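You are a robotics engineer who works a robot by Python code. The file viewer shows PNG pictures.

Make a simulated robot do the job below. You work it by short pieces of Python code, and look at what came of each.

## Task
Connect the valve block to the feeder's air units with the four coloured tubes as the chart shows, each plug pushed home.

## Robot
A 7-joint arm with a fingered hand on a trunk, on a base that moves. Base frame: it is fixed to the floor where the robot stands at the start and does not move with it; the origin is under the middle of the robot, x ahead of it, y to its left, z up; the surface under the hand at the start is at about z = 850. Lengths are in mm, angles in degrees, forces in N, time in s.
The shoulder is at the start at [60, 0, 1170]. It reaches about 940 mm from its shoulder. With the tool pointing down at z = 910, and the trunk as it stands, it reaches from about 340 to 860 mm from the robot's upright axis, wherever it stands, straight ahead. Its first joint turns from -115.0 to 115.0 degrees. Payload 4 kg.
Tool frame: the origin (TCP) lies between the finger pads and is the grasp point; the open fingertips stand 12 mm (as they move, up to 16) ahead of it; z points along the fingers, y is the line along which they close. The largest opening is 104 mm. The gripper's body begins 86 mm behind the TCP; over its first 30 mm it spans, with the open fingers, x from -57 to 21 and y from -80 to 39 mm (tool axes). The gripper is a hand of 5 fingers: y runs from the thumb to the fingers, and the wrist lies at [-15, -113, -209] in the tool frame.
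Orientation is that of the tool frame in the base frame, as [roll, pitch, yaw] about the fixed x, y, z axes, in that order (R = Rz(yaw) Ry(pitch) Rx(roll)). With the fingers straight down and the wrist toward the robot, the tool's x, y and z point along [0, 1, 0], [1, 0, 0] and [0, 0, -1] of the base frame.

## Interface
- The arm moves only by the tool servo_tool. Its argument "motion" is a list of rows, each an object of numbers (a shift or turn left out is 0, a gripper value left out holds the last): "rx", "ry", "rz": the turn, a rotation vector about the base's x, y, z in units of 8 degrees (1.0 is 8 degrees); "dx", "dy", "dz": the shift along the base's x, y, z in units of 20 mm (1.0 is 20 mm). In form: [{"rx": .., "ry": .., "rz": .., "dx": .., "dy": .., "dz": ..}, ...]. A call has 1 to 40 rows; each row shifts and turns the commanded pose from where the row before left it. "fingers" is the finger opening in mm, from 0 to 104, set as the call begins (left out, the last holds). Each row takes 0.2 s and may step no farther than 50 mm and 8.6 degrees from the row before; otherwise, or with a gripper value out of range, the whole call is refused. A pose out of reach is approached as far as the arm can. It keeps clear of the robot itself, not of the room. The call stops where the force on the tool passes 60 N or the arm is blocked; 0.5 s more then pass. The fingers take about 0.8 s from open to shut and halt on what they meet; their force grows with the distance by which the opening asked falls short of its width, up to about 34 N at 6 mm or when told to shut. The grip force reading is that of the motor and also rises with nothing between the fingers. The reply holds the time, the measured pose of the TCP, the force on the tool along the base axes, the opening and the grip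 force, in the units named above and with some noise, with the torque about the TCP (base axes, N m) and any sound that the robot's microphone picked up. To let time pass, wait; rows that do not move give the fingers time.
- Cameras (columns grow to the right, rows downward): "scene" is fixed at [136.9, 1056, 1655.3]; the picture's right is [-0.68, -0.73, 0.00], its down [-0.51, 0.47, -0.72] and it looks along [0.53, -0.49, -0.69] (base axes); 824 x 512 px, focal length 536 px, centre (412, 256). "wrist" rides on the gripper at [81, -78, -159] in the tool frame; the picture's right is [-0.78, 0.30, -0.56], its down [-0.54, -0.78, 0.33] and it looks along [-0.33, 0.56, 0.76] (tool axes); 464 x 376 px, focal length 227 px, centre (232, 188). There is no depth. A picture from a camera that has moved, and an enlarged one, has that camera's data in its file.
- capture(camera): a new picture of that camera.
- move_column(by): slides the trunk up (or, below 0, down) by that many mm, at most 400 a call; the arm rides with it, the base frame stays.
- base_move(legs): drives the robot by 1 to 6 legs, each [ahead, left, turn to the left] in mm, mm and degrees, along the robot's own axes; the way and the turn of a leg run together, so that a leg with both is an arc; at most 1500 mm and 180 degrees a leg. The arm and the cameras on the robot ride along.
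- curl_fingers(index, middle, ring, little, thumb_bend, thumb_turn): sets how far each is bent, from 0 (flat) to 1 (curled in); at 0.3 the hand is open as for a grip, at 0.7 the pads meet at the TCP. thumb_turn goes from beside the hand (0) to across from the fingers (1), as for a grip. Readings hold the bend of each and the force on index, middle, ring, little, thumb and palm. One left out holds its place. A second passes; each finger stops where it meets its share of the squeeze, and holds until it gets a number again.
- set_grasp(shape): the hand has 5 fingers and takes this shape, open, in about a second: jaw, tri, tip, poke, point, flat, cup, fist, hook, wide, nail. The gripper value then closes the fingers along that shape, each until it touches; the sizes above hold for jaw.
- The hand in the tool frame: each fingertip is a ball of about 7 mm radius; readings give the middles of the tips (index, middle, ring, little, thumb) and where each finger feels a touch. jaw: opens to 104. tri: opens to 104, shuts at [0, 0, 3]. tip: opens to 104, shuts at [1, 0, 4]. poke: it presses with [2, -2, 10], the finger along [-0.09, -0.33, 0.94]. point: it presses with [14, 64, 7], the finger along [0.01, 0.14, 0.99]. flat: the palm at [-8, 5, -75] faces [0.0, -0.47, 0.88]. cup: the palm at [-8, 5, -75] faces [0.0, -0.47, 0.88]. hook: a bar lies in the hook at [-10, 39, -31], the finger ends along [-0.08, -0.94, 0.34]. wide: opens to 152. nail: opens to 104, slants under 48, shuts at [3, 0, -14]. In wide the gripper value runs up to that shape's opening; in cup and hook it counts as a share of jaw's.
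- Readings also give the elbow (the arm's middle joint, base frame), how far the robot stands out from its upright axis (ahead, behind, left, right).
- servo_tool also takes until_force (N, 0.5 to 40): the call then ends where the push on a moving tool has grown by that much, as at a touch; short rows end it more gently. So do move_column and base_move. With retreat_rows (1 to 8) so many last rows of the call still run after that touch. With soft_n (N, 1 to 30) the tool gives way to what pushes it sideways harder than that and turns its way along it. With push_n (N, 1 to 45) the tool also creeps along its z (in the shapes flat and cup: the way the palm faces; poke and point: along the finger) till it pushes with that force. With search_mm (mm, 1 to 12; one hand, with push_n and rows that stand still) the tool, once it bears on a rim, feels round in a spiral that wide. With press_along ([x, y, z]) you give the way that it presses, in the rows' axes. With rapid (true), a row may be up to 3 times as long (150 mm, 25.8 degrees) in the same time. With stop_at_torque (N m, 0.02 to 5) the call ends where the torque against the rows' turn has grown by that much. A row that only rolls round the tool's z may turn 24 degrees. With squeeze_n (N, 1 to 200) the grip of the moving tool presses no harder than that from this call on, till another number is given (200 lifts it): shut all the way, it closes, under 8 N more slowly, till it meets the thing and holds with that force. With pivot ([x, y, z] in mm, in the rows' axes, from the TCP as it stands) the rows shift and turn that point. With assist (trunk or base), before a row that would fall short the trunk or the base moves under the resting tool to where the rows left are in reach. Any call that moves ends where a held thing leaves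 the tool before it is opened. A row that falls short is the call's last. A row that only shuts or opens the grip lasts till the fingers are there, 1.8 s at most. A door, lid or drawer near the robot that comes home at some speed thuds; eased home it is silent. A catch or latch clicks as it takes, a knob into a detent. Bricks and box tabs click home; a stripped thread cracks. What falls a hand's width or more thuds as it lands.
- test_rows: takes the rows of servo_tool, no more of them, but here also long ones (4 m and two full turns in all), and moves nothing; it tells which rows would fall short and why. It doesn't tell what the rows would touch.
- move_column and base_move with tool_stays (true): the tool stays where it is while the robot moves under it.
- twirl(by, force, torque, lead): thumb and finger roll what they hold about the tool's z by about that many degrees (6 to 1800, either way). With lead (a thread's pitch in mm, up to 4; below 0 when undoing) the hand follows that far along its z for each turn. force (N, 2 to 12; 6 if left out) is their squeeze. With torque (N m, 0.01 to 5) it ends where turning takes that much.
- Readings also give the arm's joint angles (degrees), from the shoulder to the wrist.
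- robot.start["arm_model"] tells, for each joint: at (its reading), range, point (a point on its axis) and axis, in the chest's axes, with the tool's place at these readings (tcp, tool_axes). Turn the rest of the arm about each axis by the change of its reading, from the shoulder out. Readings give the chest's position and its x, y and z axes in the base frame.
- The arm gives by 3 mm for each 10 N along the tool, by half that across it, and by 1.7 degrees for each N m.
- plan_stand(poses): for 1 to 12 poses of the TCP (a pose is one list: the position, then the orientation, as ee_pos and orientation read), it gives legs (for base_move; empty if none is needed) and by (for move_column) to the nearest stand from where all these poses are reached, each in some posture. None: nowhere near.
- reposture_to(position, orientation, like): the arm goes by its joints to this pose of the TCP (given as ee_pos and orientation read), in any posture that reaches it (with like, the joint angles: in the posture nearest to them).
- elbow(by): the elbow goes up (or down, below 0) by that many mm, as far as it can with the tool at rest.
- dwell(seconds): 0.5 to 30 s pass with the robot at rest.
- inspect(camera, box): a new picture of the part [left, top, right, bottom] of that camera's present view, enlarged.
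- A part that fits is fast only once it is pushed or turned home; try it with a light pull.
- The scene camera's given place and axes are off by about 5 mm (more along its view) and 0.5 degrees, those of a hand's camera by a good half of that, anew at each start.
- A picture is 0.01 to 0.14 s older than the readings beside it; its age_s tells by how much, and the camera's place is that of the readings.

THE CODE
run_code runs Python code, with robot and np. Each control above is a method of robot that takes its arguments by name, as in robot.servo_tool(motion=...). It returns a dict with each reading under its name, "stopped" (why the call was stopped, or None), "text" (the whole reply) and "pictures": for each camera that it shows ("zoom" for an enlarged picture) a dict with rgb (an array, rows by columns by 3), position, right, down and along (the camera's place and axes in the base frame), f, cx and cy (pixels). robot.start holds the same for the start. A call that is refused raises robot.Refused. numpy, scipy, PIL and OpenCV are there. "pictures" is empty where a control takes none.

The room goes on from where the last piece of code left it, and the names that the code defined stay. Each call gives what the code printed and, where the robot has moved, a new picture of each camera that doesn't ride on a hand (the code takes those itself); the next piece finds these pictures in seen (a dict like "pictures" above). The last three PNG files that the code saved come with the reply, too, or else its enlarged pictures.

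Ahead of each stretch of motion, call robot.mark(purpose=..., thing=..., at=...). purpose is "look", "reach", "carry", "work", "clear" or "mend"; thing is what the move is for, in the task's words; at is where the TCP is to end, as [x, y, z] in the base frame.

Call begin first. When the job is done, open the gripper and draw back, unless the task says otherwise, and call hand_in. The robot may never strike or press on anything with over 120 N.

Request:
begin()

```text
The code runs in /workdir/runs/start0.
time_s: 0.0
ee_pos: [422.3, 244.0, 1192.9]
orientation: [-180.0, 0.0, 90.0]
wrist_force: [0.8, -0.5, 0.7]
moment: [0.02, -0.01, 0.0]
opening: 103.5
grip_force: 0.2
shape: jaw
bend: [0.3, 0.3, 0.3, 0.3, 0.3, 0.97]
finger forces: [0.1, 0.1, 0.1, 0.0, 0.0, 0.0]
fingertips: [[6.5, 57.9, 2.9], [-11.1, 59.0, 4.6], [-27.3, 58.7, -0.3], [-42.6, 56.5, -19.4], [-0.4, -58.9, 2.0]]
joint angles: [-8.0, 1.4, 35.1, 108.5, -35.1, 47.1, 62.0]
elbow: [66.0, 0.2, 1520.5]
trunk travel left (down, up): [-750.0, 240.0]
robot x, y, heading: [2.2, -0.2, -0.0]
stands out: [498.0, 276.0, 287.0, 276.0]
chest position: [0.0, 1.2, 1169.4]
chest axes: [[1.0, 0.0, -0.0006], [0.0, 1.0, -0.0012], [0.0006, 0.0012, 1.0]]
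at 0 s; pictures: scene
```

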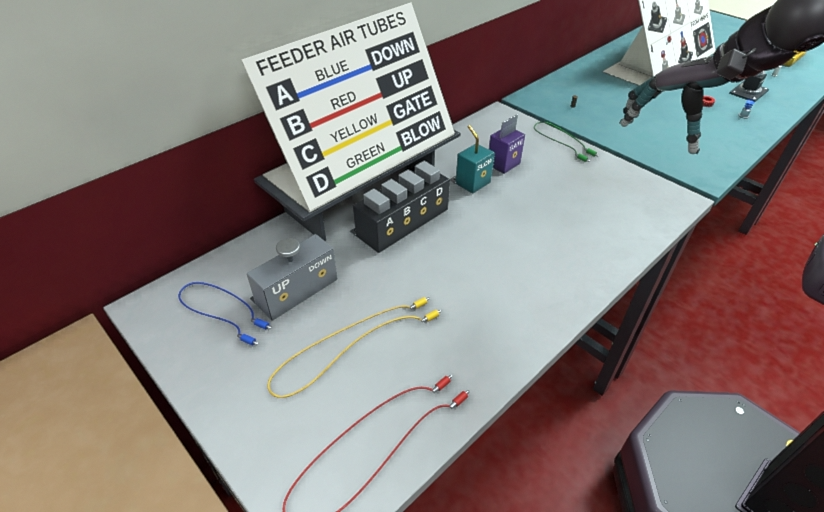

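```python
import numpy as np, json
from PIL import Image
s=robot.start
print(s.keys())
print({k:(v if k!='pictures' else None) for k,v in s.items() if k not in ('text',)})
for k,v in s['pictures']['scene'].items():
    if k!='rgb': print(k,v)
w=robot.capture(camera='wrist')
for k,v in w['pictures']['wrist'].items():
    if k!='rgb': print(k,v)
Image.fromarray(w['pictures']['wrist']['rgb']).resize((928,752),Image.BICUBIC).save('w0.png')
z=robot.inspect(camera='scene',box=[230,130,390,330])
z=robot.inspect(camera='scene',box=[340,100,540,260])
Image.fromarray(z['pictures']['zoom']['rgb']).save('z1.png')
print(z['pictures']['zoom']['rgb'].shape, {k:v for k,v in z['pictures']['zoom'].items() if k!='rgb'})
z=robot.inspect(camera='scene',box=[165,220,345,360])
Image.fromarray(z['pictures']['zoom']['rgb']).save('z2.png')
```

```text
dict_keys(['stopped', 'text', 'time_s', 'ee_pos', 'orientation', 'wrist_force', 'moment', 'opening', 'grip_force', 'shape', 'bend', 'finger forces', 'fingertips', 'joint angles', 'elbow', 'trunk travel left (down, up)', 'robot x, y, heading', 'stands out', 'chest position', 'chest axes', 'pictures', 'arm_model'])
{'stopped': None, 'time_s': 0.0, 'ee_pos': [422.3, 244.0, 1192.9], 'orientation': [-180.0, 0.0, 90.0], 'wrist_force': [0.8, -0.5, 0.7], 'moment': [0.02, -0.01, 0.0], 'opening': 103.5, 'grip_force': 0.2, 'shape': 'jaw', 'bend': [0.3, 0.3, 0.3, 0.3, 0.3, 0.97], 'finger forces': [0.1, 0.1, 0.1, 0.0, 0.0, 0.0], 'fingertips': [[6.5, 57.9, 2.9], [-11.1, 59.0, 4.6], [-27.3, 58.7, -0.3], [-42.6, 56.5, -19.4], [-0.4, -58.9, 2.0]], 'joint angles': [-8.0, 1.4, 35.1, 108.5, -35.1, 47.1, 62.0], 'elbow': [66.0, 0.2, 1520.5], 'trunk travel left (down, up)': [-750.0, 240.0], 'robot x, y, heading': [2.2, -0.2, -0.0], 'stands out': [498.0, 276.0, 287.0, 276.0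], 'chest position': [0.0, 1.2, 1169.4], 'chest axes': [[1.0, 0.0, -0.0006], [0.0, 1.0, -0.0012], [0.0006, 0.0012, 1.0]], 'pictures': None, 'arm_model': {'at': [-8.01, 1.36, 35.13, 108.51, -35.14, 47.14, 61.97], 'range': [[-112.0, 112.0], [-18.0, 155.0], [-147.0, 147.0], [2.0, 152.0], [-164.0, 164.0], [-115.0, 115.0], [-172.0, 172.0]], 'point': [[59.3, -1.2, -99.9], [59.2, -1.4, 0.1], [61.6, -1.1, 105.1], [67.2, -0.6, 350.1], [143.9, 71.9, 312.6], [306.8, 226.1, 232.9], [349.0, 226.2, 177.1]], 'axis': [[0.0006, 0.0012, -1.0], [-0.1394, 0.9902, 0.0011], [0.0228, 0.0021, 0.9997], [-0.6836, 0.7297, 0.014], [0.6845, 0.6477, -0.3346], [-0.7048, 0.4706, -0.5309], [0.6022, 0.0014, -0.7983]], 'slides': [False, False, False, False, False, False, False], 'tcp': [420.4, 241.4, 23.8], 'tool_axes': [[-0.0002, 1.0, 0.0015], [1.0, 0.0002, 0.0005], [0.0005, 0.0015, -1.0]]}}
position [ 136.9 1056.  1655.3]
right [-0.6797 -0.7335  0.    ]
down [-0.5082  0.4709 -0.7211]
along [ 0.529  -0.4901 -0.6928]
f 535.9
cx 412.0
cy 256.0
age_s 0.078
position [ 343.   325.3 1352.4]
right [ 0.2963 -0.776   0.5567]
down [-0.7776 -0.5346 -0.3312]
along [ 0.5547 -0.3348 -0.7618]
f 227.4
cx 232.0
cy 188.0
age_s 0.039
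(512, 824, 3) {'position': array([ 136.9, 1056. , 1655.3]), 'right': array([-0.6797, -0.7335,  0.    ]), 'down': array([-0.5082,  0.4709, -0.7211]), 'along': array([ 0.529 , -0.4901, -0.6928]), 'f': 1714.9, 'cx': 322.4, 'cy': 499.2, 'age_s': 0.078}
at 0 s; pictures: w0.png, z1.png, z2.png
```

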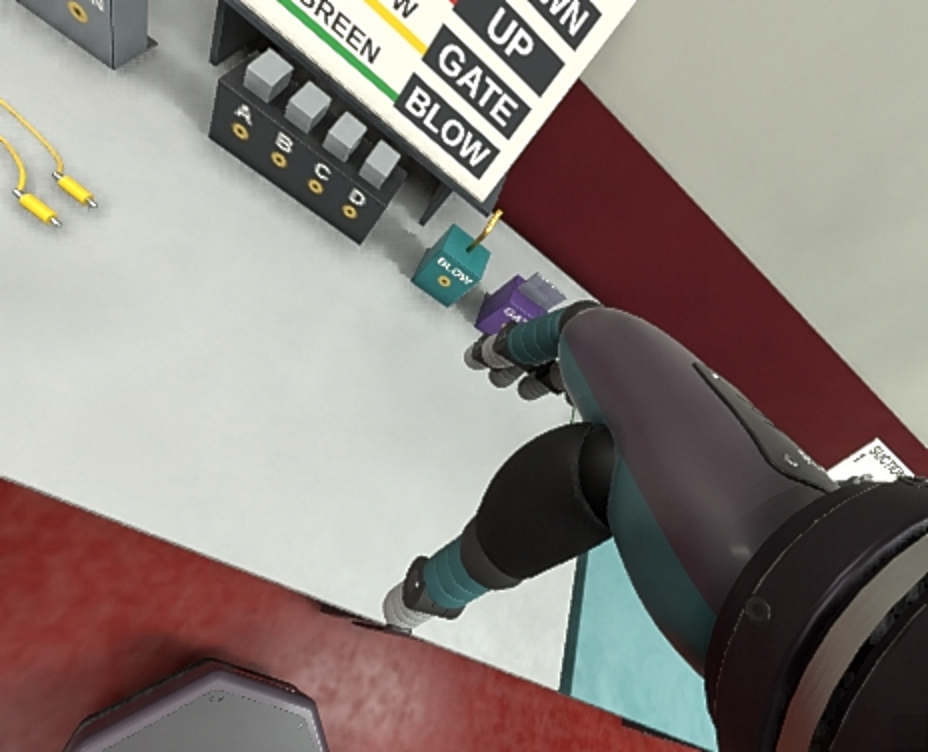

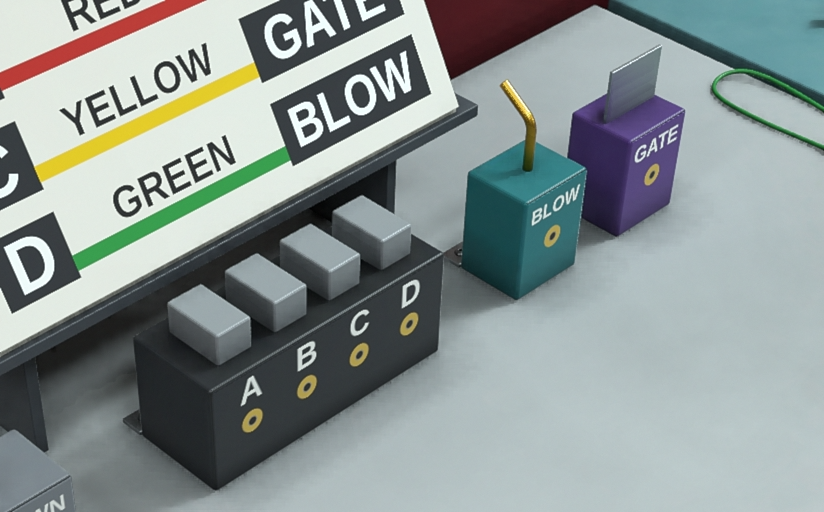

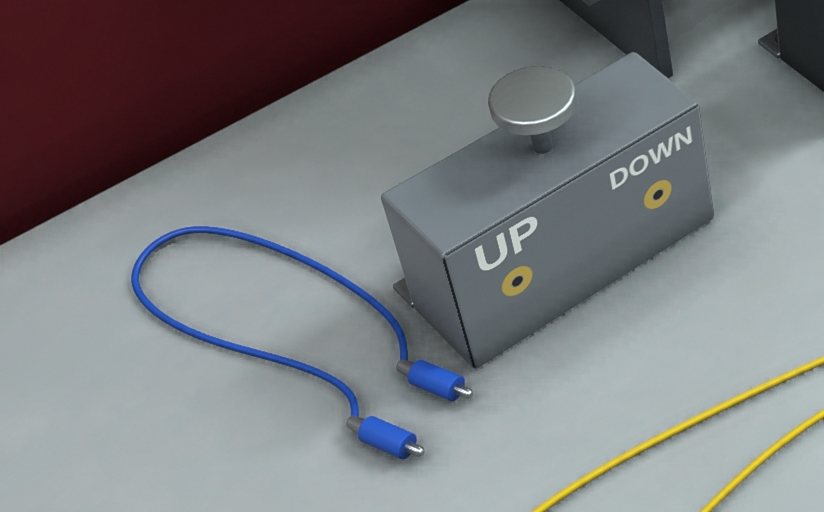

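```python
Z={}
def zoom(name,box,cam='scene'):
    z=robot.inspect(camera=cam,box=box)['pictures']['zoom']
    Z[name]=z
    Image.fromarray(z['rgb']).save(name+'.png')
    return z
zoom('blue',[225,305,289,355]); zoom('yellow',[390,285,454,335]); zoom('red',[420,365,484,415])
for k in Z: print(k,Z[k]['rgb'].shape,Z[k]['f'],Z[k]['cx'],Z[k]['cy'])
```

```text
blue (512, 824, 3) 5487.6 1999.2 -501.8
yellow (512, 824, 3) 5487.6 309.6 -297.0
red (512, 824, 3) 5487.6 2.4 -1116.2
at 0 s; pictures: blue.png, yellow.png, red.png
```

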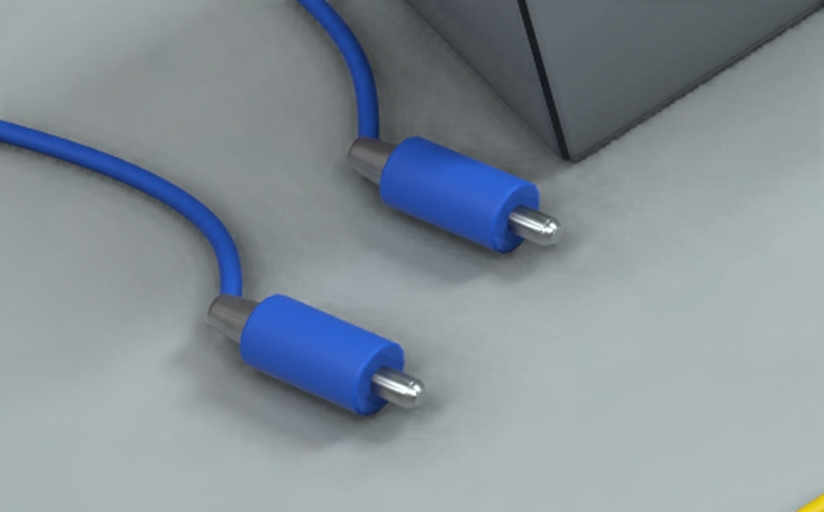

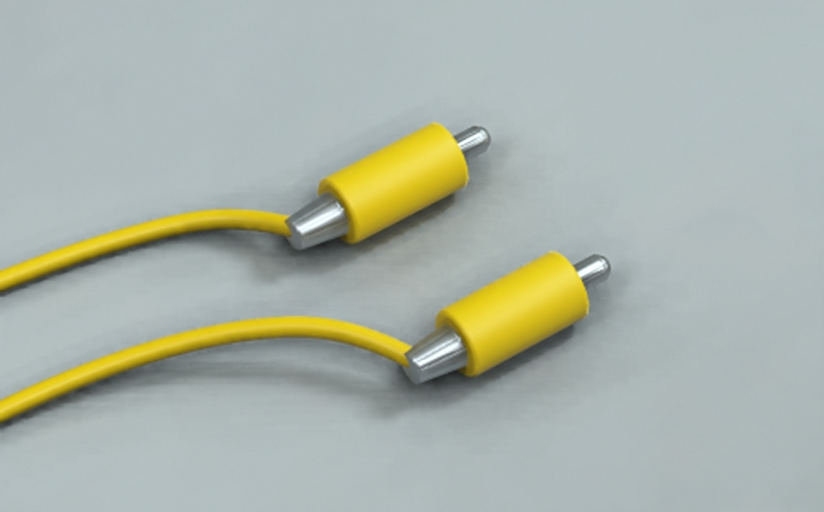

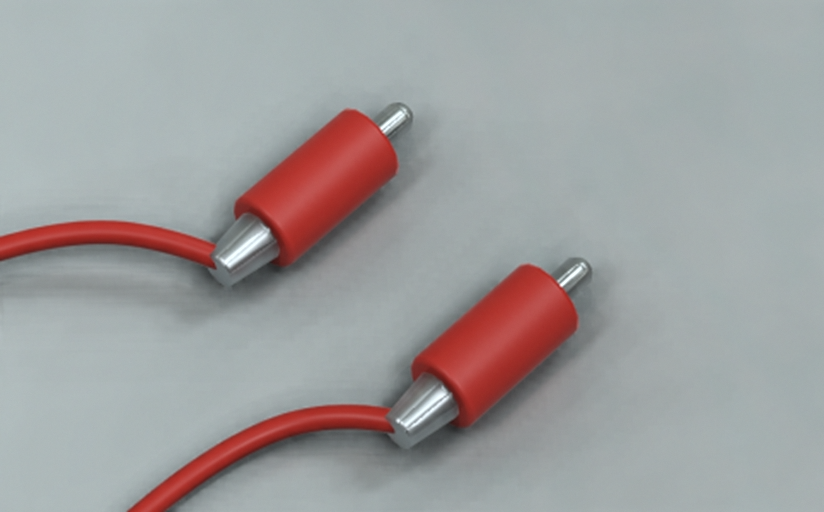

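```python
zoom('green',[520,110,610,170]); zoom('valve',[350,175,460,255]); zoom('bg',[450,120,540,200])
for k in Z: print(k,Z[k]['rgb'].shape,Z[k]['f'],Z[k]['cx'],Z[k]['cy'])
```

```text
blue (512, 824, 3) 5487.6 1999.2 -501.8
yellow (512, 824, 3) 5487.6 309.6 -297.0
red (512, 824, 3) 5487.6 2.4 -1116.2
green (512, 824, 3) 4573.0 -893.6 1245.9
valve (512, 824, 3) 3429.7 456.8 518.4
bg (512, 824, 3) 3429.7 -119.2 870.4
at 0 s; pictures: green.png, valve.png, bg.png
```

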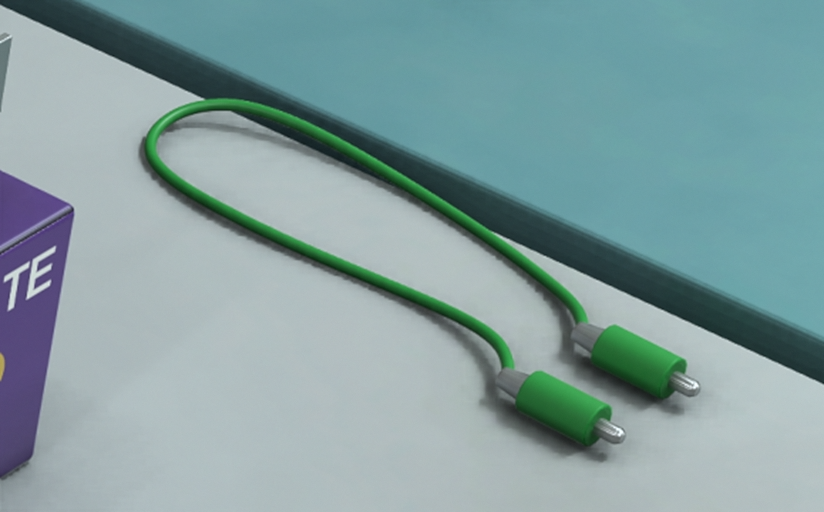

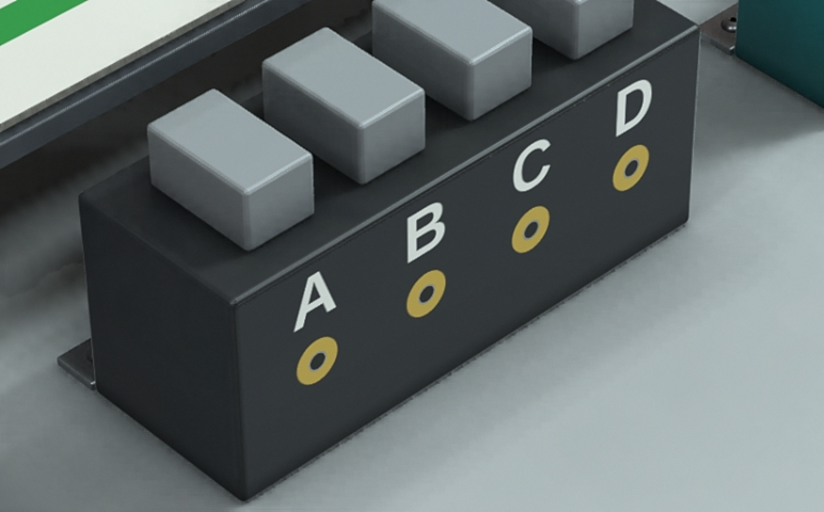

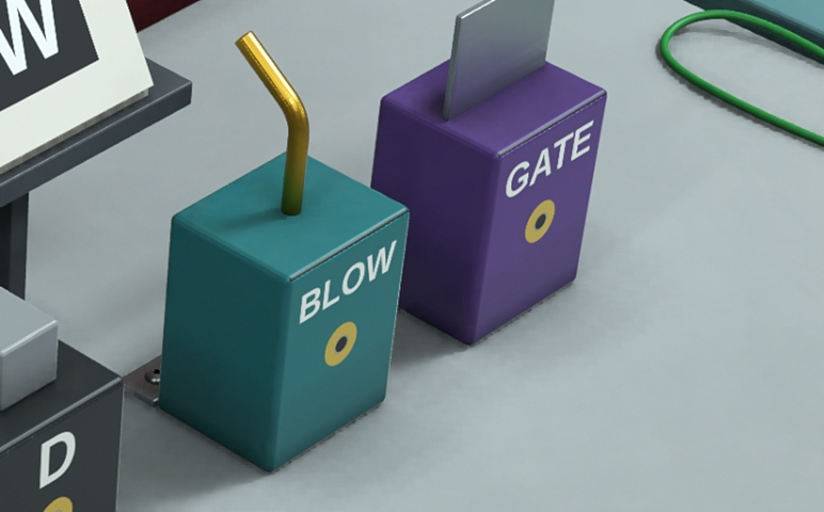

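```python
def ray(p,u,v):
    d=np.array(p['along'])+np.array(p['right'])*(u-p['cx'])/p['f']+np.array(p['down'])*(v-p['cy'])/p['f']
    return np.array(p['position'],float),d/np.linalg.norm(d)
def onz(p,u,v,z):
    o,d=ray(p,u,v); return o+d*(z-o[2])/d[2]
def onplane(p,u,v,P,n):
    o,d=ray(p,u,v); return o+d*(np.dot(np.array(P)-o,n)/np.dot(d,n))
def proj(p,X):
    X=np.array(X,float)-p['position']
    z=X@p['along']; return np.array([p['cx']+p['f']*(X@p['right'])/z,p['cy']+p['f']*(X@p['down'])/z])
def tri(obs):
    A=np.zeros((3,3));b=np.zeros(3)
    for p,u,v in obs:
        o,d=ray(p,u,v);M=np.eye(3)-np.outer(d,d);A+=M;b+=M@o
    X=np.linalg.solve(A,b)
    return X,[np.round(proj(p,X)-[u,v],1) for p,u,v in obs]
np.set_printoptions(precision=2,suppress=True,linewidth=160)
S=s['pictures']['scene']; W0=w['pictures']['wrist']
print('table corners',[onz(S,*q,850) for q in [(104,307),(499,102),(712,202),(400,510)]])
print('valve bottom',onz(Z['valve'],246,499,850),onz(Z['valve'],688,222,850),onz(Z['valve'],96,389,850))
print('blow bottom',onz(Z['bg'],273,471,850),onz(Z['bg'],385,400,850),onz(Z['bg'],160,405,850))
print('gate bottom',onz(Z['bg'],472,345,850),onz(Z['bg'],576,280,850))
zoom('cyl',[240,230,350,325])
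for n,pts in dict(blue=[(355,156),(560,232),(215,311),(424,393)],yellow=[(294,235),(489,136),(411,368),(609,265)],red=[(221,274),(406,108),(398,434),(586,263)],green=[(502,380),(625,436),(577,335),(699,388)]).items():
    P=[onz(Z[n],*q,858) for q in pts]
    for i in (0,2):
        d=P[i+1]-P[i]; print(n,P[i],P[i+1],np.linalg.norm(d).round(1),np.degrees(np.arctan2(d[1],d[0])).round(1))
zoom('wv',[90,20,280,190],'wrist')
zoom('wy',[0,0,100,125],'wrist')
```

```text
table corners [array([1058.39, 1030.91,  850.  ]), array([1073.41, -178.7 ,  850.  ]), array([ 396.24, -175.27,  850.  ]), array([373.02, 861.03, 850.  ])]
valve bottom [807.65 532.54 850.  ] [810.15 314.87 850.  ] [886.65 534.89 850.  ]
blow bottom [812.08 224.26 850.  ] [813.22 157.65 850.  ] [871.38 225.3  850.  ]
gate bottom [814.08 103.64 850.  ] [814.81  36.62 850.  ]
blue [824.2  837.16 858.  ] [782.75 818.84 858.  ] 45.3 -156.2
blue [809.67 874.66 858.  ] [767.79 856.51 858.  ] 45.6 -156.6
yellow [640.41 593.57 858.  ] [633.21 548.8  858.  ] 45.4 -99.1
yellow [601.73 599.61 858.  ] [594.36 554.84 858.  ] 45.4 -99.4
red [476.75 691.7  858.  ] [478.4  645.99 858.  ] 45.7 -87.9
red [436.11 691.41 858.  ] [437.01 645.73 858.  ] 45.7 -88.9
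green [735.74 -95.13 858.  ] [691.8  -96.84 858.  ] 44.0 -177.8
green [ 734.55 -134.19  858.  ] [ 691.24 -136.53  858.  ] 43.4 -176.9
at 0 s; pictures: cyl.png, wv.png, wy.png
```

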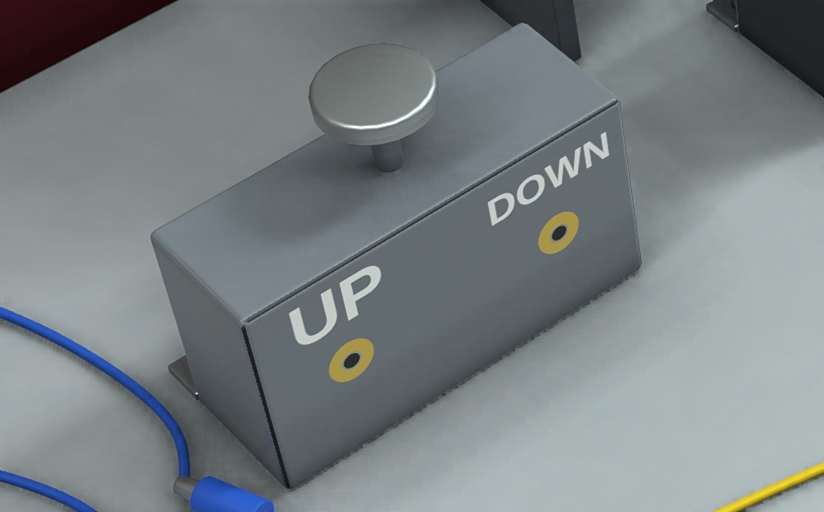

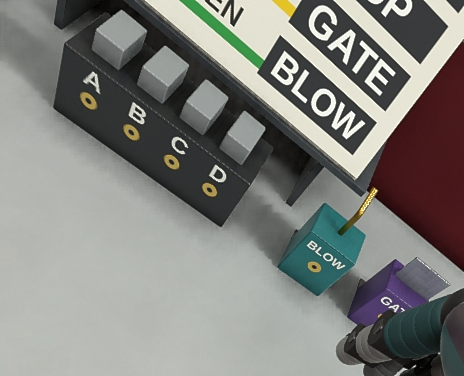

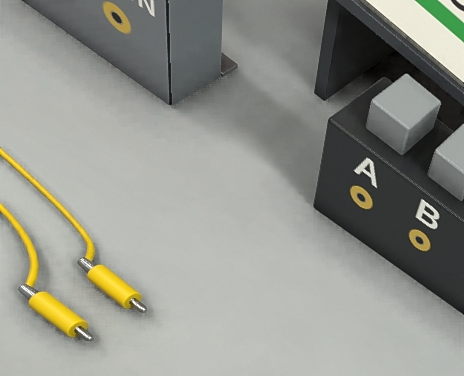

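```python
import cv2
from scipy.spatial.transform import Rotation as Rot
from scipy.optimize import least_squares
def ringc(p,u,v,r):
    im=p['rgb'].astype(float);H,Wd=im.shape[:2]
    x0,x1,y0,y1=max(int(u-r),0),min(int(u+r)+1,Wd),max(int(v-r),0),min(int(v+r)+1,H)
    c=im[y0:y1,x0:x1]; k=c[...,0]-c[...,2]
    up=4
    k=cv2.resize(k,None,fx=up,fy=up,interpolation=cv2.INTER_CUBIC)
    hi=np.percentile(k,98); lo=np.median(np.r_[k[0],k[-1],k[:,0],k[:,-1]])
    m=(k>(hi+lo)/2).astype(np.uint8)
    cs,_=cv2.findContours(m,cv2.RETR_EXTERNAL,cv2.CHAIN_APPROX_NONE)
    cc=max(cs,key=cv2.contourArea); e=cv2.fitEllipse(cc)
    return (x0+(e[0][0]+.5)/up, y0+(e[0][1]+.5)/up),(e[1][0]/up,e[1][1]/up)
SO={}
for n,(k,u,v) in dict(A=('valve',317,360),B=('valve',426,293),C=('valve',530,229),D=('valve',630,167),BLOW=('bg',341,343),GATE=('bg',539,221),UP=('cyl',351,360),DOWN=('cyl',558,232)).items():
    c,e=ringc(Z[k],u,v,34); SO[n]=(Z[k],)+c; print(n,np.round(c,1),np.round(e,1))
WO={}
for n,(k,u,v,r) in dict(A=('wy',361,197,17),B=('wy',419,240,17),C=('wv',172,161,11),D=('wv',209,190,11),BLOW=('wv',314,267,10),DOWN=('wy',117,17,19)).items():
    c,e=ringc(Z[k],u,v,r); WO[n]=(Z[k],)+c; print(n,np.round(c,1),np.round(e,1),tri([SO[n],WO[n]]))
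print('cyl bottom',onz(Z['cyl'],289,488,850),onz(Z['cyl'],641,267,850))
for n in SO:
    y=onplane(*SO[n],[810,0,0],[1,0,0]); print(n,y)
print('ytip',tri([(Z['yellow'],489,136),(Z['wy'],145,310)]),tri([(Z['yellow'],609,265),(Z['wy'],91,339)]))
print('chart BR',tri([(S,455,133),(W0,243,101)]))
print('valve corner',tri([(Z['valve'],246,499),(Z['wy'],314,207)]),tri([(Z['valve'],233,303),(Z['wy'],329,118)]))
zoom('chart',[230,0,480,250]); zoom('rob',[560,190,824,512])
```

```text
A [317.2 360.8] [30.9 54.2]
B [426.2 293.8] [29.6 53. ]
C [530.7 229.5] [28.3 52.1]
D [630.8 167.9] [27.1 51.1]
BLOW [340.7 343.9] [23.6 48.5]
GATE [540.  221.4] [21.1 47. ]
UP [351.4 360.2] [32.4 52.8]
DOWN [558.6 232.8] [30.1 49.4]
A [361.5 197.4] [15.6 27.9] (array([794.73, 505.22, 895.46]), [array([10.3, 20.5]), array([ 5.9, -8.1])])
B [419.7 240.2] [15.5 25.7] (array([795.41, 455.48, 895.87]), [array([ 9.8, 19.8]), array([ 5.7, -7.6])])
C [171.7 161.9] [11.3 17.5] (array([796.04, 405.82, 896.39]), [array([ 9.2, 19. ]), array([ 4. , -5.3])])
D [209.6 189.8] [11.  16.5] (array([796.62, 356.24, 896.89]), [array([ 8.7, 18.3]), array([ 3.9, -5. ])])
BLOW [314.4 266.9] [ 9.8 14.1] (array([798.35, 203.07, 898.52]), [array([ 7.3, 16.7]), array([ 3.6, -4.2])])
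DOWN [116.9  17.5] [15.9 38.2] (array([792.03, 684.87, 894.26]), [array([10.6, 19.7]), array([  6.7, -10. ])])
cyl bottom [803.25 806.05 850.  ] [805.14 647.6  850.  ]
A [810.   496.79 889.79]
B [810.   446.82 890.76]
C [810.   396.93 891.73]
D [810.   347.17 892.69]
BLOW [810.   193.84 895.78]
GATE [810.    75.77 898.08]
UP [810.   768.72 884.44]
DOWN [810.   677.82 886.24]
ytip (array([625.51, 550.62, 858.15]), [array([20.6, 26. ]), array([ 5.5, -8.2])]) (array([587.09, 556.12, 857.88]), [array([22.1, 25.4]), array([ 5.8, -8.6])])
chart BR (array([886.99, 219.55, 978.08]), [array([0.6, 2.6]), array([ 1.7, -1.6])])
valve corner (array([794.69, 538.27, 853.22]), [array([11.2, 20.3]), array([ 5.7, -8. ])]) (array([795.38, 539.1 , 939.66]), [array([10. , 21.6]), array([ 6.4, -8.8])])
at 0 s; pictures: chart.png, rob.png
```

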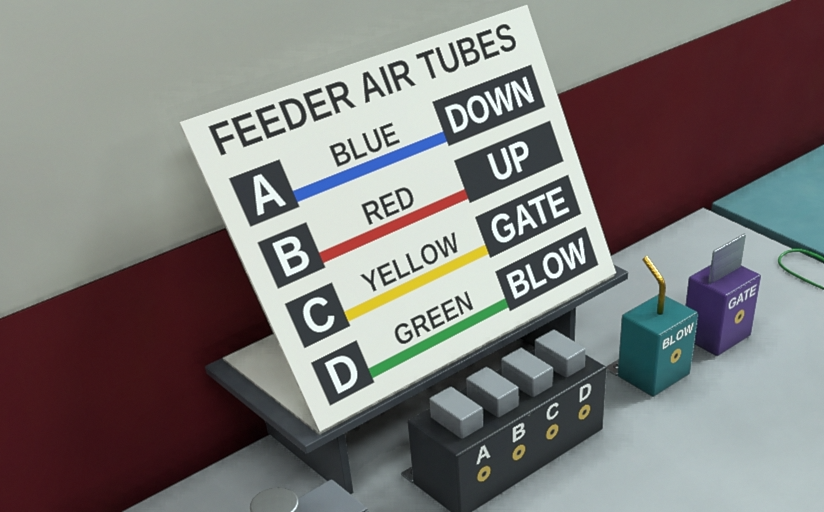

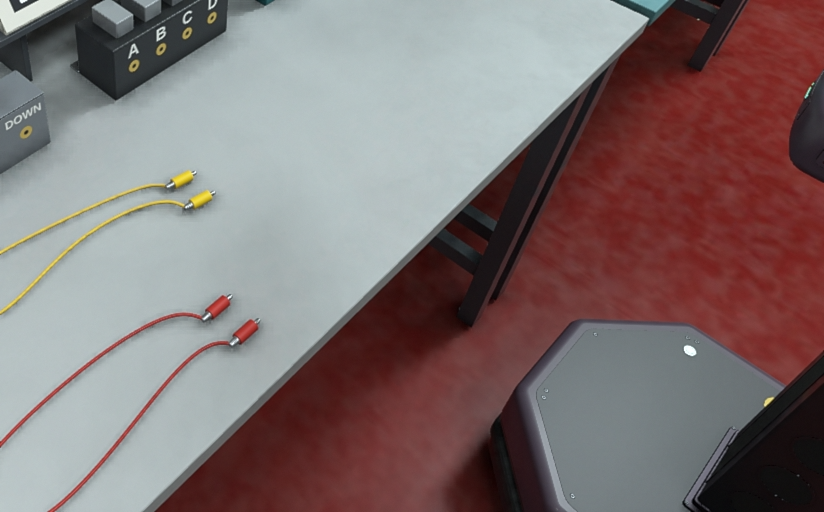

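```python
AM=s['arm_model']; AT=np.array(AM['at']); RNG=np.array(AM['range']); PT=np.array(AM['point']); AX=np.array(AM['axis']); AX/=np.linalg.norm(AX,axis=1)[:,None]
R0=Rot.from_matrix(np.array(AM['tool_axes']).T).as_matrix()
def fk(q,full=False):
    R=np.eye(3);t=np.zeros(3);pts=[]
    for i in range(7):
        pts.append(R@PT[i]+t)
        Ri=Rot.from_rotvec(AX[i]*np.radians(q[i]-AT[i])).as_matrix()
        t=R@(PT[i]-Ri@PT[i])+t; R=R@Ri
    out=(R@np.array(AM['tcp'])+t,R@R0)
    return out+(pts,) if full else out
def chest(bx,by,h,cz): return np.array([bx,by,cz],float),Rot.from_euler('z',h,degrees=True).as_matrix()
def ik(p,R,q0,st,wq=0.02):
    c,Rc=chest(*st); pl=Rc.T@(np.array(p)-c); Rl=Rc.T@R
    def f(q):
        a,b=fk(q); return np.r_[a-pl,300*Rot.from_matrix(b@Rl.T).as_rotvec(),wq*(q-q0)]
    r=least_squares(f,np.clip(q0,RNG[:,0]+1,RNG[:,1]-1),bounds=(RNG[:,0],RNG[:,1]),xtol=1e-5,ftol=1e-5)
    return r.x,np.linalg.norm(r.fun[:6])
def Rg(yaw,lean=0,roll=0):
    # tool x toward 'yaw'; lean>0: hand leans back from the pin (fingers point toward it); roll about the plug's axis
    return (Rot.from_euler('z',yaw,degrees=True)*Rot.from_euler('x',roll,degrees=True)*Rot.from_euler('y',-lean,degrees=True)*Rot.from_euler('x',180,degrees=True)).as_matrix()
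print(Rg(90)); print(Rg(0,20))
def path_ik(way,q,st,n=6):
    for (p0,y0,l0),(p1,y1,l1) in zip(way[:-1],way[1:]):
        worst=0
        for t in np.linspace(0,1,n+1)[1:]:
            q,e=ik(np.array(p0)*(1-t)+np.array(p1)*t,Rg(y0*(1-t)+y1*t,l0*(1-t)+l1*t),q,st); worst=max(worst,e)
        c,Rc=chest(*st)
        print(p1,y1,l1,'q',q.round(0),'err %.1f'%worst,'elbow',(Rc@fk(q,True)[2][3]+c).round(0))
    return q
q=np.array(s['joint angles'])
st=(150,50,0,1170)
q=path_ik([([572,294,1193],90,0),([705,-92,960],183,15),([705,-92,858],183,15),([705,-92,940],183,15),([740,203,920],0,15),([780,203,897],0,15),([700,100,960],60,15),([705,-130,900],183,15),([700,200,930],30,15),([780,356,897],0,15)],q,st)
```

```text
[[ 0.  1.  0.]
 [ 1. -0. -0.]
 [ 0.  0. -1.]]
[[ 0.94 -0.    0.34]
 [ 0.   -1.   -0.  ]
 [ 0.34  0.   -0.94]]
[705, -92, 960] 183 15 q [  34.   66.   24.   54.    7.   89. -108.] err 0.0 elbow [ 473. -132. 1312.]
[705, -92, 858] 183 15 q [  33.   77.   22.   51.    5.   83. -112.] err 0.0 elbow [ 494. -138. 1249.]
[705, -92, 940] 183 15 q [  34.   68.   24.   54.    7.   88. -109.] err 0.0 elbow [ 477. -134. 1302.]
[740, 203, 920] 0 15 q [ -3.  65.  45.  80. 100. -85. -15.] err 0.0 elbow [ 527.   66. 1316.]
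[780, 203, 897] 0 15 q [ -5.  71.  43.  70.  99. -84. -20.] err 0.0 elbow [ 539.   77. 1284.]
[700, 100, 960] 60 15 q [ 30.  43.  46. 118.  65. -37. -44.] err 0.0 elbow [ 417.  -73. 1424.]
[705, -130, 900] 183 15 q [  37.   76.   27.   47.    0.   90. -111.] err 0.0 elbow [ 479. -157. 1257.]
[700, 200, 930] 30 15 q [  7.  58.  50. 103.  83. -72. -23.] err 0.0 elbow [ 504.   10. 1356.]
[780, 356, 897] 0 15 q [-25.  84.  49.  39.  97. -96. -26.] err 0.0 elbow [ 524.  197. 1209.]
at 0 s; pictures: none, as the robot has not moved
```

```python
q1=q.copy()
for st in [(150,350,0,1170),(150,350,0,1300),(150,550,0,1300)]:
    print(st)
    path_ik([([780,356,897],0,15),([720,360,950],0,15),([630,572,940],-99,15),([630,572,858],-99,15),([630,572,930],-99,15),([740,406,920],0,15),([780,406,897],0,15),([590,578,930],-99,15),([590,578,858],-99,15),([590,578,930],-99,15),([780,85,897],0,15)],q1,st)
for st in [(130,700,0,1170),(130,700,0,1300)]:
    print(st)
    path_ik([([740,500,950],0,15),([470,670,940],-88,15),([470,670,858],-88,15),([470,670,930],-88,15),([780,456,897],0,15),([430,670,930],-88,15),([430,670,858],-88,15),([430,670,930],-88,15),([780,775,897],0,15),([700,775,960],0,15),([790,835,930],204,15),([790,835,858],204,15)],q1,st)
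```

```text
(150, 350, 0, 1170)
[720, 360, 950] 0 15 q [ 19.  56.  49.  98.  94. -79. -18.] err 0.0 elbow [ 485.  254. 1364.]
[630, 572, 940] -99 15 q [  -4.   74.   52.   59.  150. -100.   62.] err 0.0 elbow [ 545.  372. 1267.]
[630, 572, 858] -99 15 q [ -6.  82.  49.  56. 147. -94.  59.] err 0.0 elbow [ 554.  383. 1218.]
[630, 572, 930] -99 15 q [ -4.  75.  51.  59. 150. -99.  61.] err 0.0 elbow [ 546.  373. 1261.]
[740, 406, 920] 0 15 q [ 10.  62.  45.  90.  96. -79. -16.] err 0.0 elbow [ 513.  297. 1337.]
[780, 406, 897] 0 15 q [  7.  67.  43.  80.  94. -78. -21.] err 0.0 elbow [ 529.  307. 1306.]
[590, 578, 930] -99 15 q [ -3.  71.  51.  69. 152. -93.  65.] err 0.0 elbow [ 541.  365. 1282.]
[590, 578, 858] -99 15 q [ -5.  79.  48.  66. 149. -88.  63.] err 0.0 elbow [ 552.  376. 1238.]
[590, 578, 930] -99 15 q [ -3.  71.  51.  69. 152. -93.  65.] err 0.0 elbow [ 541.  365. 1282.]
[780, 85, 897] 0 15 q [ 39.  63.  35.  82.  86. -54. -42.] err 0.0 elbow [ 453.  153. 1327.]
(150, 350, 0, 1300)
[720, 360, 950] 0 15 q [ 13.  72.  40.  93.  84. -73.  -8.] err 0.0 elbow [ 533.  272. 1409.]
[630, 572, 940] -99 15 q [ -5.  90.  55.  52. 138. -94.  60.] err 0.0 elbow [ 558.  379. 1297.]
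[630, 572, 858] -99 15 q [ -9. 100.  53.  41. 136. -92.  55.] err 0.0 elbow [ 550.  403. 1239.]
[630, 572, 930] -99 15 q [ -5.  92.  55.  51. 138. -94.  60.] err 0.0 elbow [ 558.  381. 1291.]
[740, 406, 920] 0 15 q [  5.  77.  37.  83.  87. -73.  -9.] err 0.0 elbow [ 549.  318. 1377.]
[780, 406, 897] 0 15 q [  3.  83.  37.  71.  87. -72. -15.] err 0.0 elbow [ 556.  329. 1344.]
[590, 578, 930] -99 15 q [ -3.  89.  54.  62. 138. -88.  65.] err 0.0 elbow [ 559.  368. 1305.]
[590, 578, 858] -99 15 q [ -6.  97.  52.  53. 136. -86.  61.] err 0.0 elbow [ 554.  387. 1255.]
[590, 578, 930] -99 15 q [ -3.  89.  54.  62. 138. -88.  65.] err 0.0 elbow [ 559.  368. 1305.]
[780, 85, 897] 0 15 q [ 33.  79.  27.  73.  78. -48. -32.] err 0.0 elbow [ 496.  160. 1368.]
(150, 550, 0, 1300)
[720, 360, 950] 0 15 q [ 33.  67.  31.  95.  75. -56. -19.] err 0.0 elbow [ 479.  371. 1435.]
[630, 572, 940] -99 15 q [ 18.  82.  45.  70. 136. -88.  47.] err 0.0 elbow [ 539.  443. 1350.]
[630, 572, 858] -99 15 q [ 15.  92.  42.  62. 133. -85.  45.] err 0.0 elbow [ 548.  460. 1289.]
[630, 572, 930] -99 15 q [ 17.  83.  45.  70. 136. -88.  47.] err 0.0 elbow [ 541.  445. 1343.]
[740, 406, 920] 0 15 q [ 25.  72.  29.  89.  78. -57. -16.] err 0.0 elbow [ 511.  407. 1408.]
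[780, 406, 897] 0 15 q [ 23.  78.  29.  78.  80. -57. -22.] err 0.0 elbow [ 525.  416. 1373.]
[590, 578, 930] -99 15 q [ 19.  80.  44.  80. 137. -82.  51.] err 0.0 elbow [ 535.  437. 1361.]
[590, 578, 858] -99 15 q [ 16.  89.  41.  72. 134. -79.  49.] err 0.0 elbow [ 545.  450. 1307.]
[590, 578, 930] -99 15 q [ 19.  80.  44.  80. 137. -82.  51.] err 0.0 elbow [ 535.  437. 1361.]
[780, 85, 897] 0 15 q [ 46.  88.  28.  45.  90. -37. -66.] err 0.0 elbow [ 453.  297. 1309.]
(130, 700, 0, 1170)
[470, 670, 940] -88 15 q [ 29.  49.  44. 111. 144. -79.  42.] err 0.0 elbow [ 422.  570. 1398.]
[470, 670, 858] -88 15 q [ 25.  61.  38. 108. 137. -71.  45.] err 0.0 elbow [ 468.  571. 1340.]
[470, 670, 930] -88 15 q [ 28.  51.  43. 111. 144. -78.  42.] err 0.0 elbow [ 428.  570. 1391.]
[780, 456, 897] 0 15 q [ 34.  64.  33.  78.  90. -55. -43.] err 0.0 elbow [ 450.  523. 1324.]
[430, 670, 930] -88 15 q [ 27.  46.  40. 119. 146. -72.  42.] err 0.0 elbow [ 414.  585. 1414.]
[430, 670, 858] -88 15 q [ 23.  57.  34. 116. 139. -65.  46.] err 0.0 elbow [ 461.  586. 1359.]
[430, 670, 930] -88 15 q [ 27.  46.  40. 119. 146. -72.  42.] err 0.0 elbow [ 414.  585. 1414.]
[780, 775, 897] 0 15 q [  1.  67.  35.  74. 101. -75. -24.] err 0.0 elbow [ 511.  695. 1308.]
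[700, 775, 960] 0 15 q [  4.  53.  40.  93. 105. -77. -17.] err 0.0 elbow [ 466.  677. 1383.]
[790, 835, 930] 204 15 q [  -5.   92.   14.    2.   18.  108. -100.] err 10.7 elbow [ 538.  727. 1156.]
[790, 835, 858] 204 15 q [  -5.   98.   14.    2.   17.  103. -103.] err 16.8 elbow [ 535.  726. 1122.]
(130, 700, 0, 1300)
[470, 670, 940] -88 15 q [ 28.  72.  41. 105. 127. -73.  51.] err 0.0 elbow [ 483.  543. 1408.]
[470, 670, 858] -88 15 q [ 24.  83.  36.  97. 122. -68.  51.] err 0.0 elbow [ 506.  555. 1342.]
[470, 670, 930] -88 15 q [ 28.  73.  40. 104. 127. -72.  51.] err 0.0 elbow [ 487.  544. 1400.]
[780, 456, 897] 0 15 q [ 29.  80.  26.  69.  82. -49. -33.] err 0.0 elbow [ 489.  530. 1363.]
[430, 670, 930] -88 15 q [ 26.  70.  36. 112. 128. -65.  53.] err 0.0 elbow [ 486.  555. 1419.]
[430, 670, 858] -88 15 q [ 23.  81.  31. 104. 123. -61.  54.] err 0.0 elbow [ 508.  566. 1357.]
[430, 670, 930] -88 15 q [ 26.  70.  36. 112. 128. -65.  53.] err 0.0 elbow [ 486.  555. 1419.]
[780, 775, 897] 0 15 q [ -2.  83.  32.  64.  94. -70. -19.] err 0.0 elbow [ 536.  713. 1342.]
[700, 775, 960] 0 15 q [  1.  69.  34.  88.  95. -71.  -7.] err 0.0 elbow [ 516.  693. 1425.]
[790, 835, 930] 204 15 q [  -4.  103.   34.    2.   -3.   98. -105.] err 25.7 elbow [ 530.  724. 1224.]
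[790, 835, 858] 204 15 q [  -4.  108.   34.    2.   -4.   91. -108.] err 41.3 elbow [ 521.  723. 1192.]
at 0 s; pictures: none, as the robot has not moved
```

```python
print('leg',onz(S,600,392,0))
from scipy.interpolate import PchipInterpolator
LOG=[]; last=s
def pose(r=None):
    r=r or last
    return np.array(r['ee_pos'],float),Rot.from_euler('xyz',r['orientation'],degrees=True).as_matrix()
def ylr(R,near=0):
    a=Rot.from_matrix(R@Rot.from_euler('x',180,degrees=True).as_matrix().T).as_euler('ZXY',degrees=True)
    y=a[0]+360*np.round((near-a[0])/360)
    return np.array([y,-a[2],a[1]])
def show(r):
    p,R=pose(r)
    print('t',r['time_s'],'stop',r['stopped'],'p',p,'yaw/lean/roll',ylr(R,50),'F',r['wrist_force'],'M',r['moment'],'open',r['opening'],'grip',r['grip_force'],'ff',r['finger forces'],'q',r['joint angles'])
def do(name,quiet=False,**k):
    global last
    r=getattr(robot,name)(**k); last=r; LOG.append((name,k,r))
    if not quiet: show(r)
    return r
PICS={}
def snap(name,cam='wrist',box=None,save=True,scale=2):
    r=robot.capture(camera=cam) if box is None else robot.inspect(camera=cam,box=[float(b) for b in box])
    p=dict(r['pictures'][cam if box is None else 'zoom']); p['cam']=cam
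    rr=r if 'ee_pos' in r else last
    p['tcp'],p['R']=pose(rr); p['base']=rr.get('robot x, y, heading'); PICS[name]=p
    if save:
        im=Image.fromarray(p['rgb'])
        if cam=='wrist': im=im.resize((im.width*scale,im.height*scale),Image.BICUBIC)
        im.save(name+'.png')
    return p
for k in ('wv','wy'): Z[k]['cam']='wrist'; Z[k]['tcp'],Z[k]['R']=pose(s)
robot.mark(purpose='reach',thing='green tube, first plug',at=[705,-88,860])
r=do('set_grasp',shape='tip'); print(r['fingertips'],r['bend'])
r=do('base_move',legs=[[125,65,0]]); print(r['text'])
p=snap('w1')
```

```text
leg [ 442.3  -130.79    0.  ]
t 0.9 stop None p [ 422.5  243.9 1192.6] yaw/lean/roll [90.  -0.1  0.1] F [0.1, 0.9, 0.5] M [-0.01, 0.01, -0.03] open 103.1 grip 0.1 ff [0.0, 0.1, 0.1, 0.1, 0.0, 0.0] q [-8.0, 1.4, 35.1, 108.5, -35.2, 47.2, 62.0]
[[1.1, 58.1, 2.6], [-9.9, -4.2, -42.2], [-25.0, -8.0, -49.3], [-36.1, -9.7, -54.9], [-0.4, -58.9, 2.0]] [0.31, 0.9, 0.92, 0.92, 0.3, 0.97]
t 2.6 stop None p [ 548.2  309.7 1191.7] yaw/lean/roll [90.  -0.1  0.1] F [0.1, -1.4, -0.2] M [0.0, 0.01, 0.0] open 104.1 grip 0.1 ff [0.0, 0.1, 0.0, 0.0, 0.0, 0.0] q [-8.0, 1.5, 35.1, 108.4, -35.2, 47.2, 62.0]
time_s: 2.6
ee_pos: [548.2, 309.7, 1191.7]
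orientation: [-179.9, 0.1, 90.0]
wrist_force: [0.1, -1.4, -0.2]
moment: [0.0, 0.01, 0.0]
opening: 104.1
grip_force: 0.1
shape: tip
bend: [0.3, 0.93, 0.95, 0.96, 0.3, 0.97]
finger forces: [0.0, 0.1, 0.0, 0.0, 0.0, 0.0]
fingertips: [[-0.4, 57.7, 2.4], [-9.2, -4.2, -46.7], [-25.8, -7.3, -54.7], [-36.9, -9.5, -60.5], [-0.2, -59.3, 2.7]]
joint angles: [-8.0, 1.5, 35.1, 108.4, -35.2, 47.2, 62.0]
elbow: [191.9, 64.3, 1519.9]
trunk travel left (down, up): [-750.0, 240.0]
robot x, y, heading: [123.9, 63.6, -0.2]
stands out: [490.0, 276.0, 288.0, 276.0]
chest position: [125.1, 67.8, 1169.9]
chest axes: [[1.0, 0.0, -0.0009], [0.0, 1.0, -0.0013], [0.0009, 0.0013, 1.0]]
at 3 s; pictures: scene, w1.png
```

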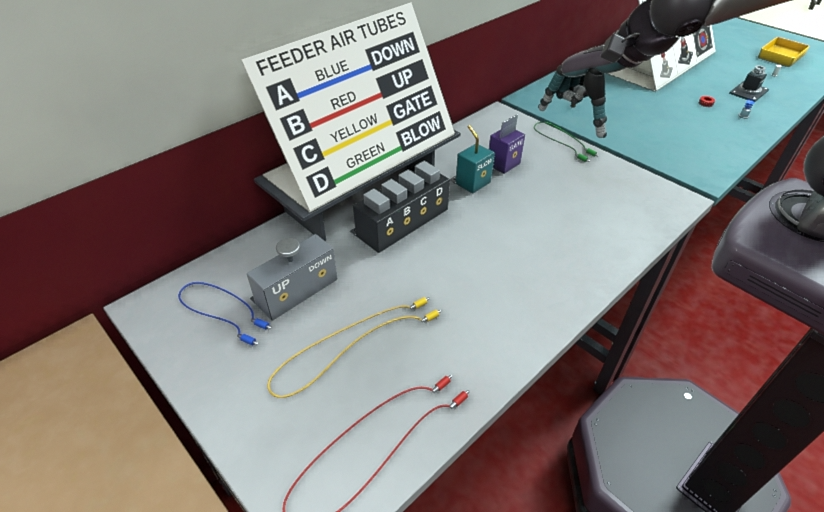

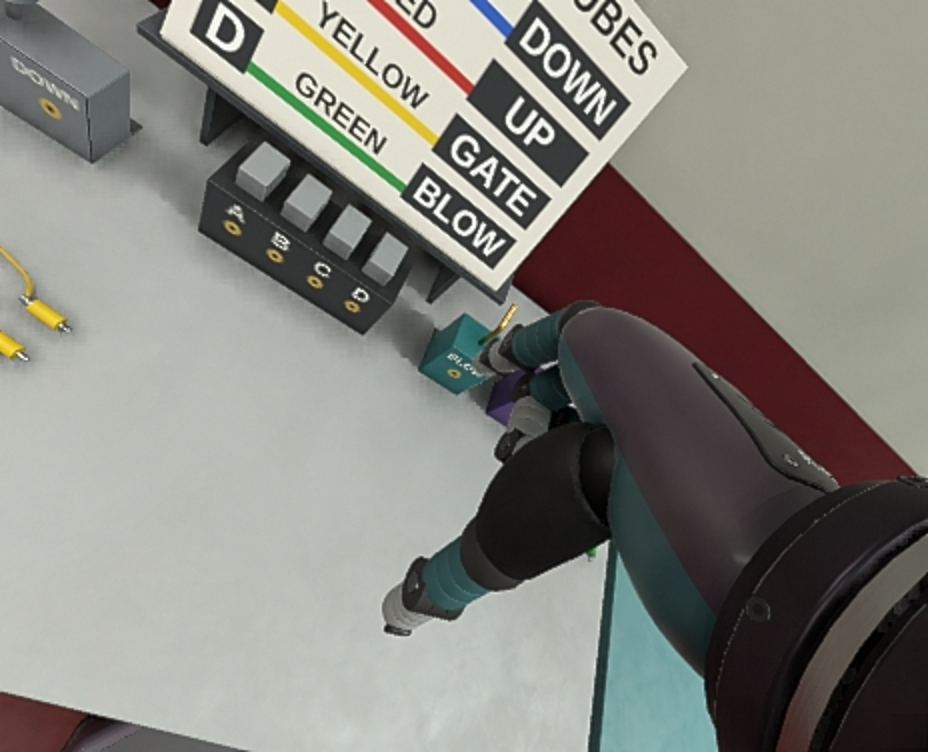

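```python
SOCK={'A':[795,505,896],'B':[795,455,896],'C':[796,405,896],'D':[796,356,896],'BLOW':[798,203,897],'GATE':[799,85,897],'UP':[791,776,895],'DOWN':[792,685,895]}
SOCK={k:np.array(v,float) for k,v in SOCK.items()}
def slim(p): return {k:v for k,v in p.items() if k!='rgb'}
def zoom_at(X,cam='wrist',name='tmp',k=6,base=None,save=False):
    base=base or snap('_b',cam,save=False)
    u,v=proj(base,X); H,Wd=base['rgb'].shape[:2]; hw,hh=Wd/k/2,H/k/2
    if not(0<u<Wd and 0<v<H) or (np.array(X)-base['position'])@base['along']<0: return None
    u=np.clip(u,hw,Wd-hw); v=np.clip(v,hh,H-hh)
    return snap(name,cam,box=[u-hw,v-hh,u+hw,v+hh],save=save)
OBS=[]  # (name, pic, u, v, view)
def ring_obs(names,view,cam='wrist',rep=1):
    base=snap('_b',cam,save=False); tiles=[]; out=[]
    for n in names:
        for j in range(rep):
            p=zoom_at(SOCK[n],cam,base=base)
            if p is None: print(n,'out'); break
            u,v=proj(p,SOCK[n]); d=(SOCK[n]-p['position'])@p['along']; r=p['f']*20/d
            try:
                c,e=ringc(p,u,v,r); c,e=ringc(p,c[0],c[1],e[1]*0.62+3)
            except Exception as ex: print(n,'fail',ex); break
            out.append((n,slim(p),c[0],c[1],view))
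            if j==0:
                t=cv2.warpAffine(p['rgb'],np.array([[200/(2*r),0,100-c[0]*100/r],[0,200/(2*r),100-c[1]*100/r]]),(200,200),flags=cv2.INTER_CUBIC)
                t=t.copy(); cv2.drawMarker(t,(100,100),(255,0,0),cv2.MARKER_CROSS,8); cv2.putText(t,n,(3,15),0,.5,(255,0,255)); tiles.append(t)
            print(n,np.round(c,1),np.round(e,1),'pred',np.round([u,v],1),p['position'],p['along'].round(4).tolist())
    if tiles: Image.fromarray(np.hstack(tiles)).save('rings.png')
    return out
r=robot.capture(camera='wrist'); print(r.keys())
o=ring_obs(['A','B','C','D','BLOW','DOWN'],'v1',rep=2)
```

```text
dict_keys(['stopped', 'text', 'taken', 'pictures'])
A [219.1 202.4] [28.7 58. ] pred [231.9 188.1] [ 468.4  391.4 1350.9] [0.5549, -0.3352, -0.7613]
A [219.1 202.4] [28.7 58. ] pred [231.9 188.1] [ 468.4  391.4 1350.9] [0.5549, -0.3352, -0.7613]
B [220.  198.7] [28.1 53.5] pred [231.7 188. ] [ 468.4  391.4 1350.9] [0.5549, -0.3352, -0.7613]
B [220.  198.7] [28.1 53.5] pred [231.7 188. ] [ 468.4  391.4 1350.9] [0.5549, -0.3352, -0.7613]
C [219.5 197. ] [27.3 49.9] pred [231.8 188. ] [ 468.4  391.4 1350.9] [0.5549, -0.3352, -0.7613]
C [219.5 197. ] [27.3 49.9] pred [231.8 188. ] [ 468.4  391.4 1350.9] [0.5549, -0.3352, -0.7613]
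D [222.7 195.2] [26.3 46.8] pred [232. 188.] [ 468.4  391.4 1350.9] [0.5549, -0.3352, -0.7613]
D [222.7 195.2] [26.3 46.8] pred [232. 188.] [ 468.4  391.4 1350.9] [0.5549, -0.3352, -0.7613]
BLOW [224.4 191.8] [22.5 41. ] pred [232.  187.9] [ 468.4  391.4 1350.9] [0.5549, -0.3352, -0.7613]
BLOW [224.4 191.8] [22.5 41. ] pred [232.  187.9] [ 468.4  391.4 1350.9] [0.5549, -0.3352, -0.7613]
DOWN [150.8 209.1] [30.1 81.5] pred [163.6 188.1] [ 468.4  391.4 1350.9] [0.5549, -0.3352, -0.7613]
DOWN [150.8 209.1] [30.1 81.5] pred [163.6 188.1] [ 468.4  391.4 1350.9] [0.5549, -0.3352, -0.7613]
at 3 s; pictures: rings.png
```

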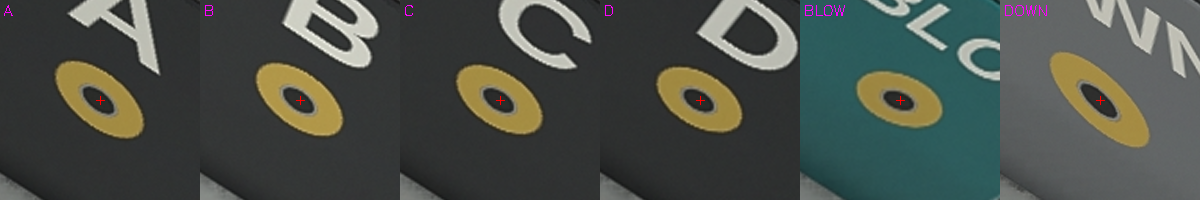

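```python
OBS+= [o[i] for i in range(0,len(o),2)]
for n in SO:
    p=slim(SO[n][0]); p['cam']='scene'; OBS.append((n,p,SO[n][1],SO[n][2],'S'))
for n in WO:
    if n!='DOWN': OBS.append((n,slim(WO[n][0]),WO[n][1],WO[n][2],'v0'))
def rows_from(poses):
    rows=[]
    for (p0,Ra),(p1,Rb) in zip(poses[:-1],poses[1:]):
        d=(p1-p0)/20; rv=np.degrees(Rot.from_matrix(Rb@Ra.T).as_rotvec())/8
        rows.append(dict(dx=float(d[0]),dy=float(d[1]),dz=float(d[2]),rx=float(rv[0]),ry=float(rv[1]),rz=float(rv[2])))
    return rows
def plan(way,yaw0,v=40,wv=7.5,start=None,ease=True):
    p0,Ra=start or pose(); a0=ylr(Ra,yaw0)
    K=np.array([np.r_[p0,a0]]+[np.r_[x[0],x[1],x[2] if len(x)>2 else 0,x[3] if len(x)>3 else 0] for x in way],float)
    seg=np.maximum(np.linalg.norm(np.diff(K[:,:3],axis=0),axis=1)/v,np.linalg.norm(np.diff(K[:,3:],axis=0),axis=1)/wv)+1e-6
    T=np.r_[0,np.cumsum(seg)]; f=PchipInterpolator(T,K)
    tt=np.linspace(0,T[-1],400); Q=f(tt)
    c=np.r_[0,np.cumsum(np.maximum(np.linalg.norm(np.diff(Q[:,:3],axis=0),axis=1)/v,np.linalg.norm(np.diff(Q[:,3:],axis=0),axis=1)/wv)+1e-9)]
    if ease and c[-1]>2:
        n=int(np.ceil(c[-1]+1.1)); wts=np.ones(n); wts[0]=0.5; wts[-1]=0.4
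    else:
        n=max(1,int(np.ceil(c[-1]))); wts=np.ones(n)
    u=np.r_[0,np.cumsum(wts)]/wts.sum()*c[-1]
    Q=f(np.interp(u,c,tt))
    return rows_from([(k[:3],Rg(*k[3:])) for k in Q])
def go(way,yaw0,v=40,wv=7.5,test=True,still=0,ease=True,**k):
    rows=plan(way,yaw0,v,wv,ease=ease)+[dict(dx=0.0)]*still
    if test:
        t=robot.test_rows(motion=rows); 
        if test=='only' or not ('all' in t['text'].lower() or 'every' in t['text'].lower() or 'no row' in t['text'].lower()): print('TEST',len(rows),t['text']); 
        if test=='only': return t
    return do('servo_tool',motion=rows,**k)
t=go([([640,85,1035],140,8)],90,test='only'); print(t)
```

```text
TEST 9 every row is in reach
fingertips at the last pose, as now bent (base frame): [[675.0, 129.0, 1034.0], [647.0, 71.0, 1081.0], [658.0, 58.0, 1087.0], [667.0, 48.0, 1091.0], [599.0, 38.0, 1034.0]]
{'stopped': None, 'text': 'every row is in reach\nfingertips at the last pose, as now bent (base frame): [[675.0, 129.0, 1034.0], [647.0, 71.0, 1081.0], [658.0, 58.0, 1087.0], [667.0, 48.0, 1091.0], [599.0, 38.0, 1034.0]]', 'every row is in reach': '', 'fingertips at the last pose, as now bent (base frame)': [[675.0, 129.0, 1034.0], [647.0, 71.0, 1081.0], [658.0, 58.0, 1087.0], [667.0, 48.0, 1091.0], [599.0, 38.0, 1034.0]], 'pictures': {}}
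at 3 s; pictures: scene
```

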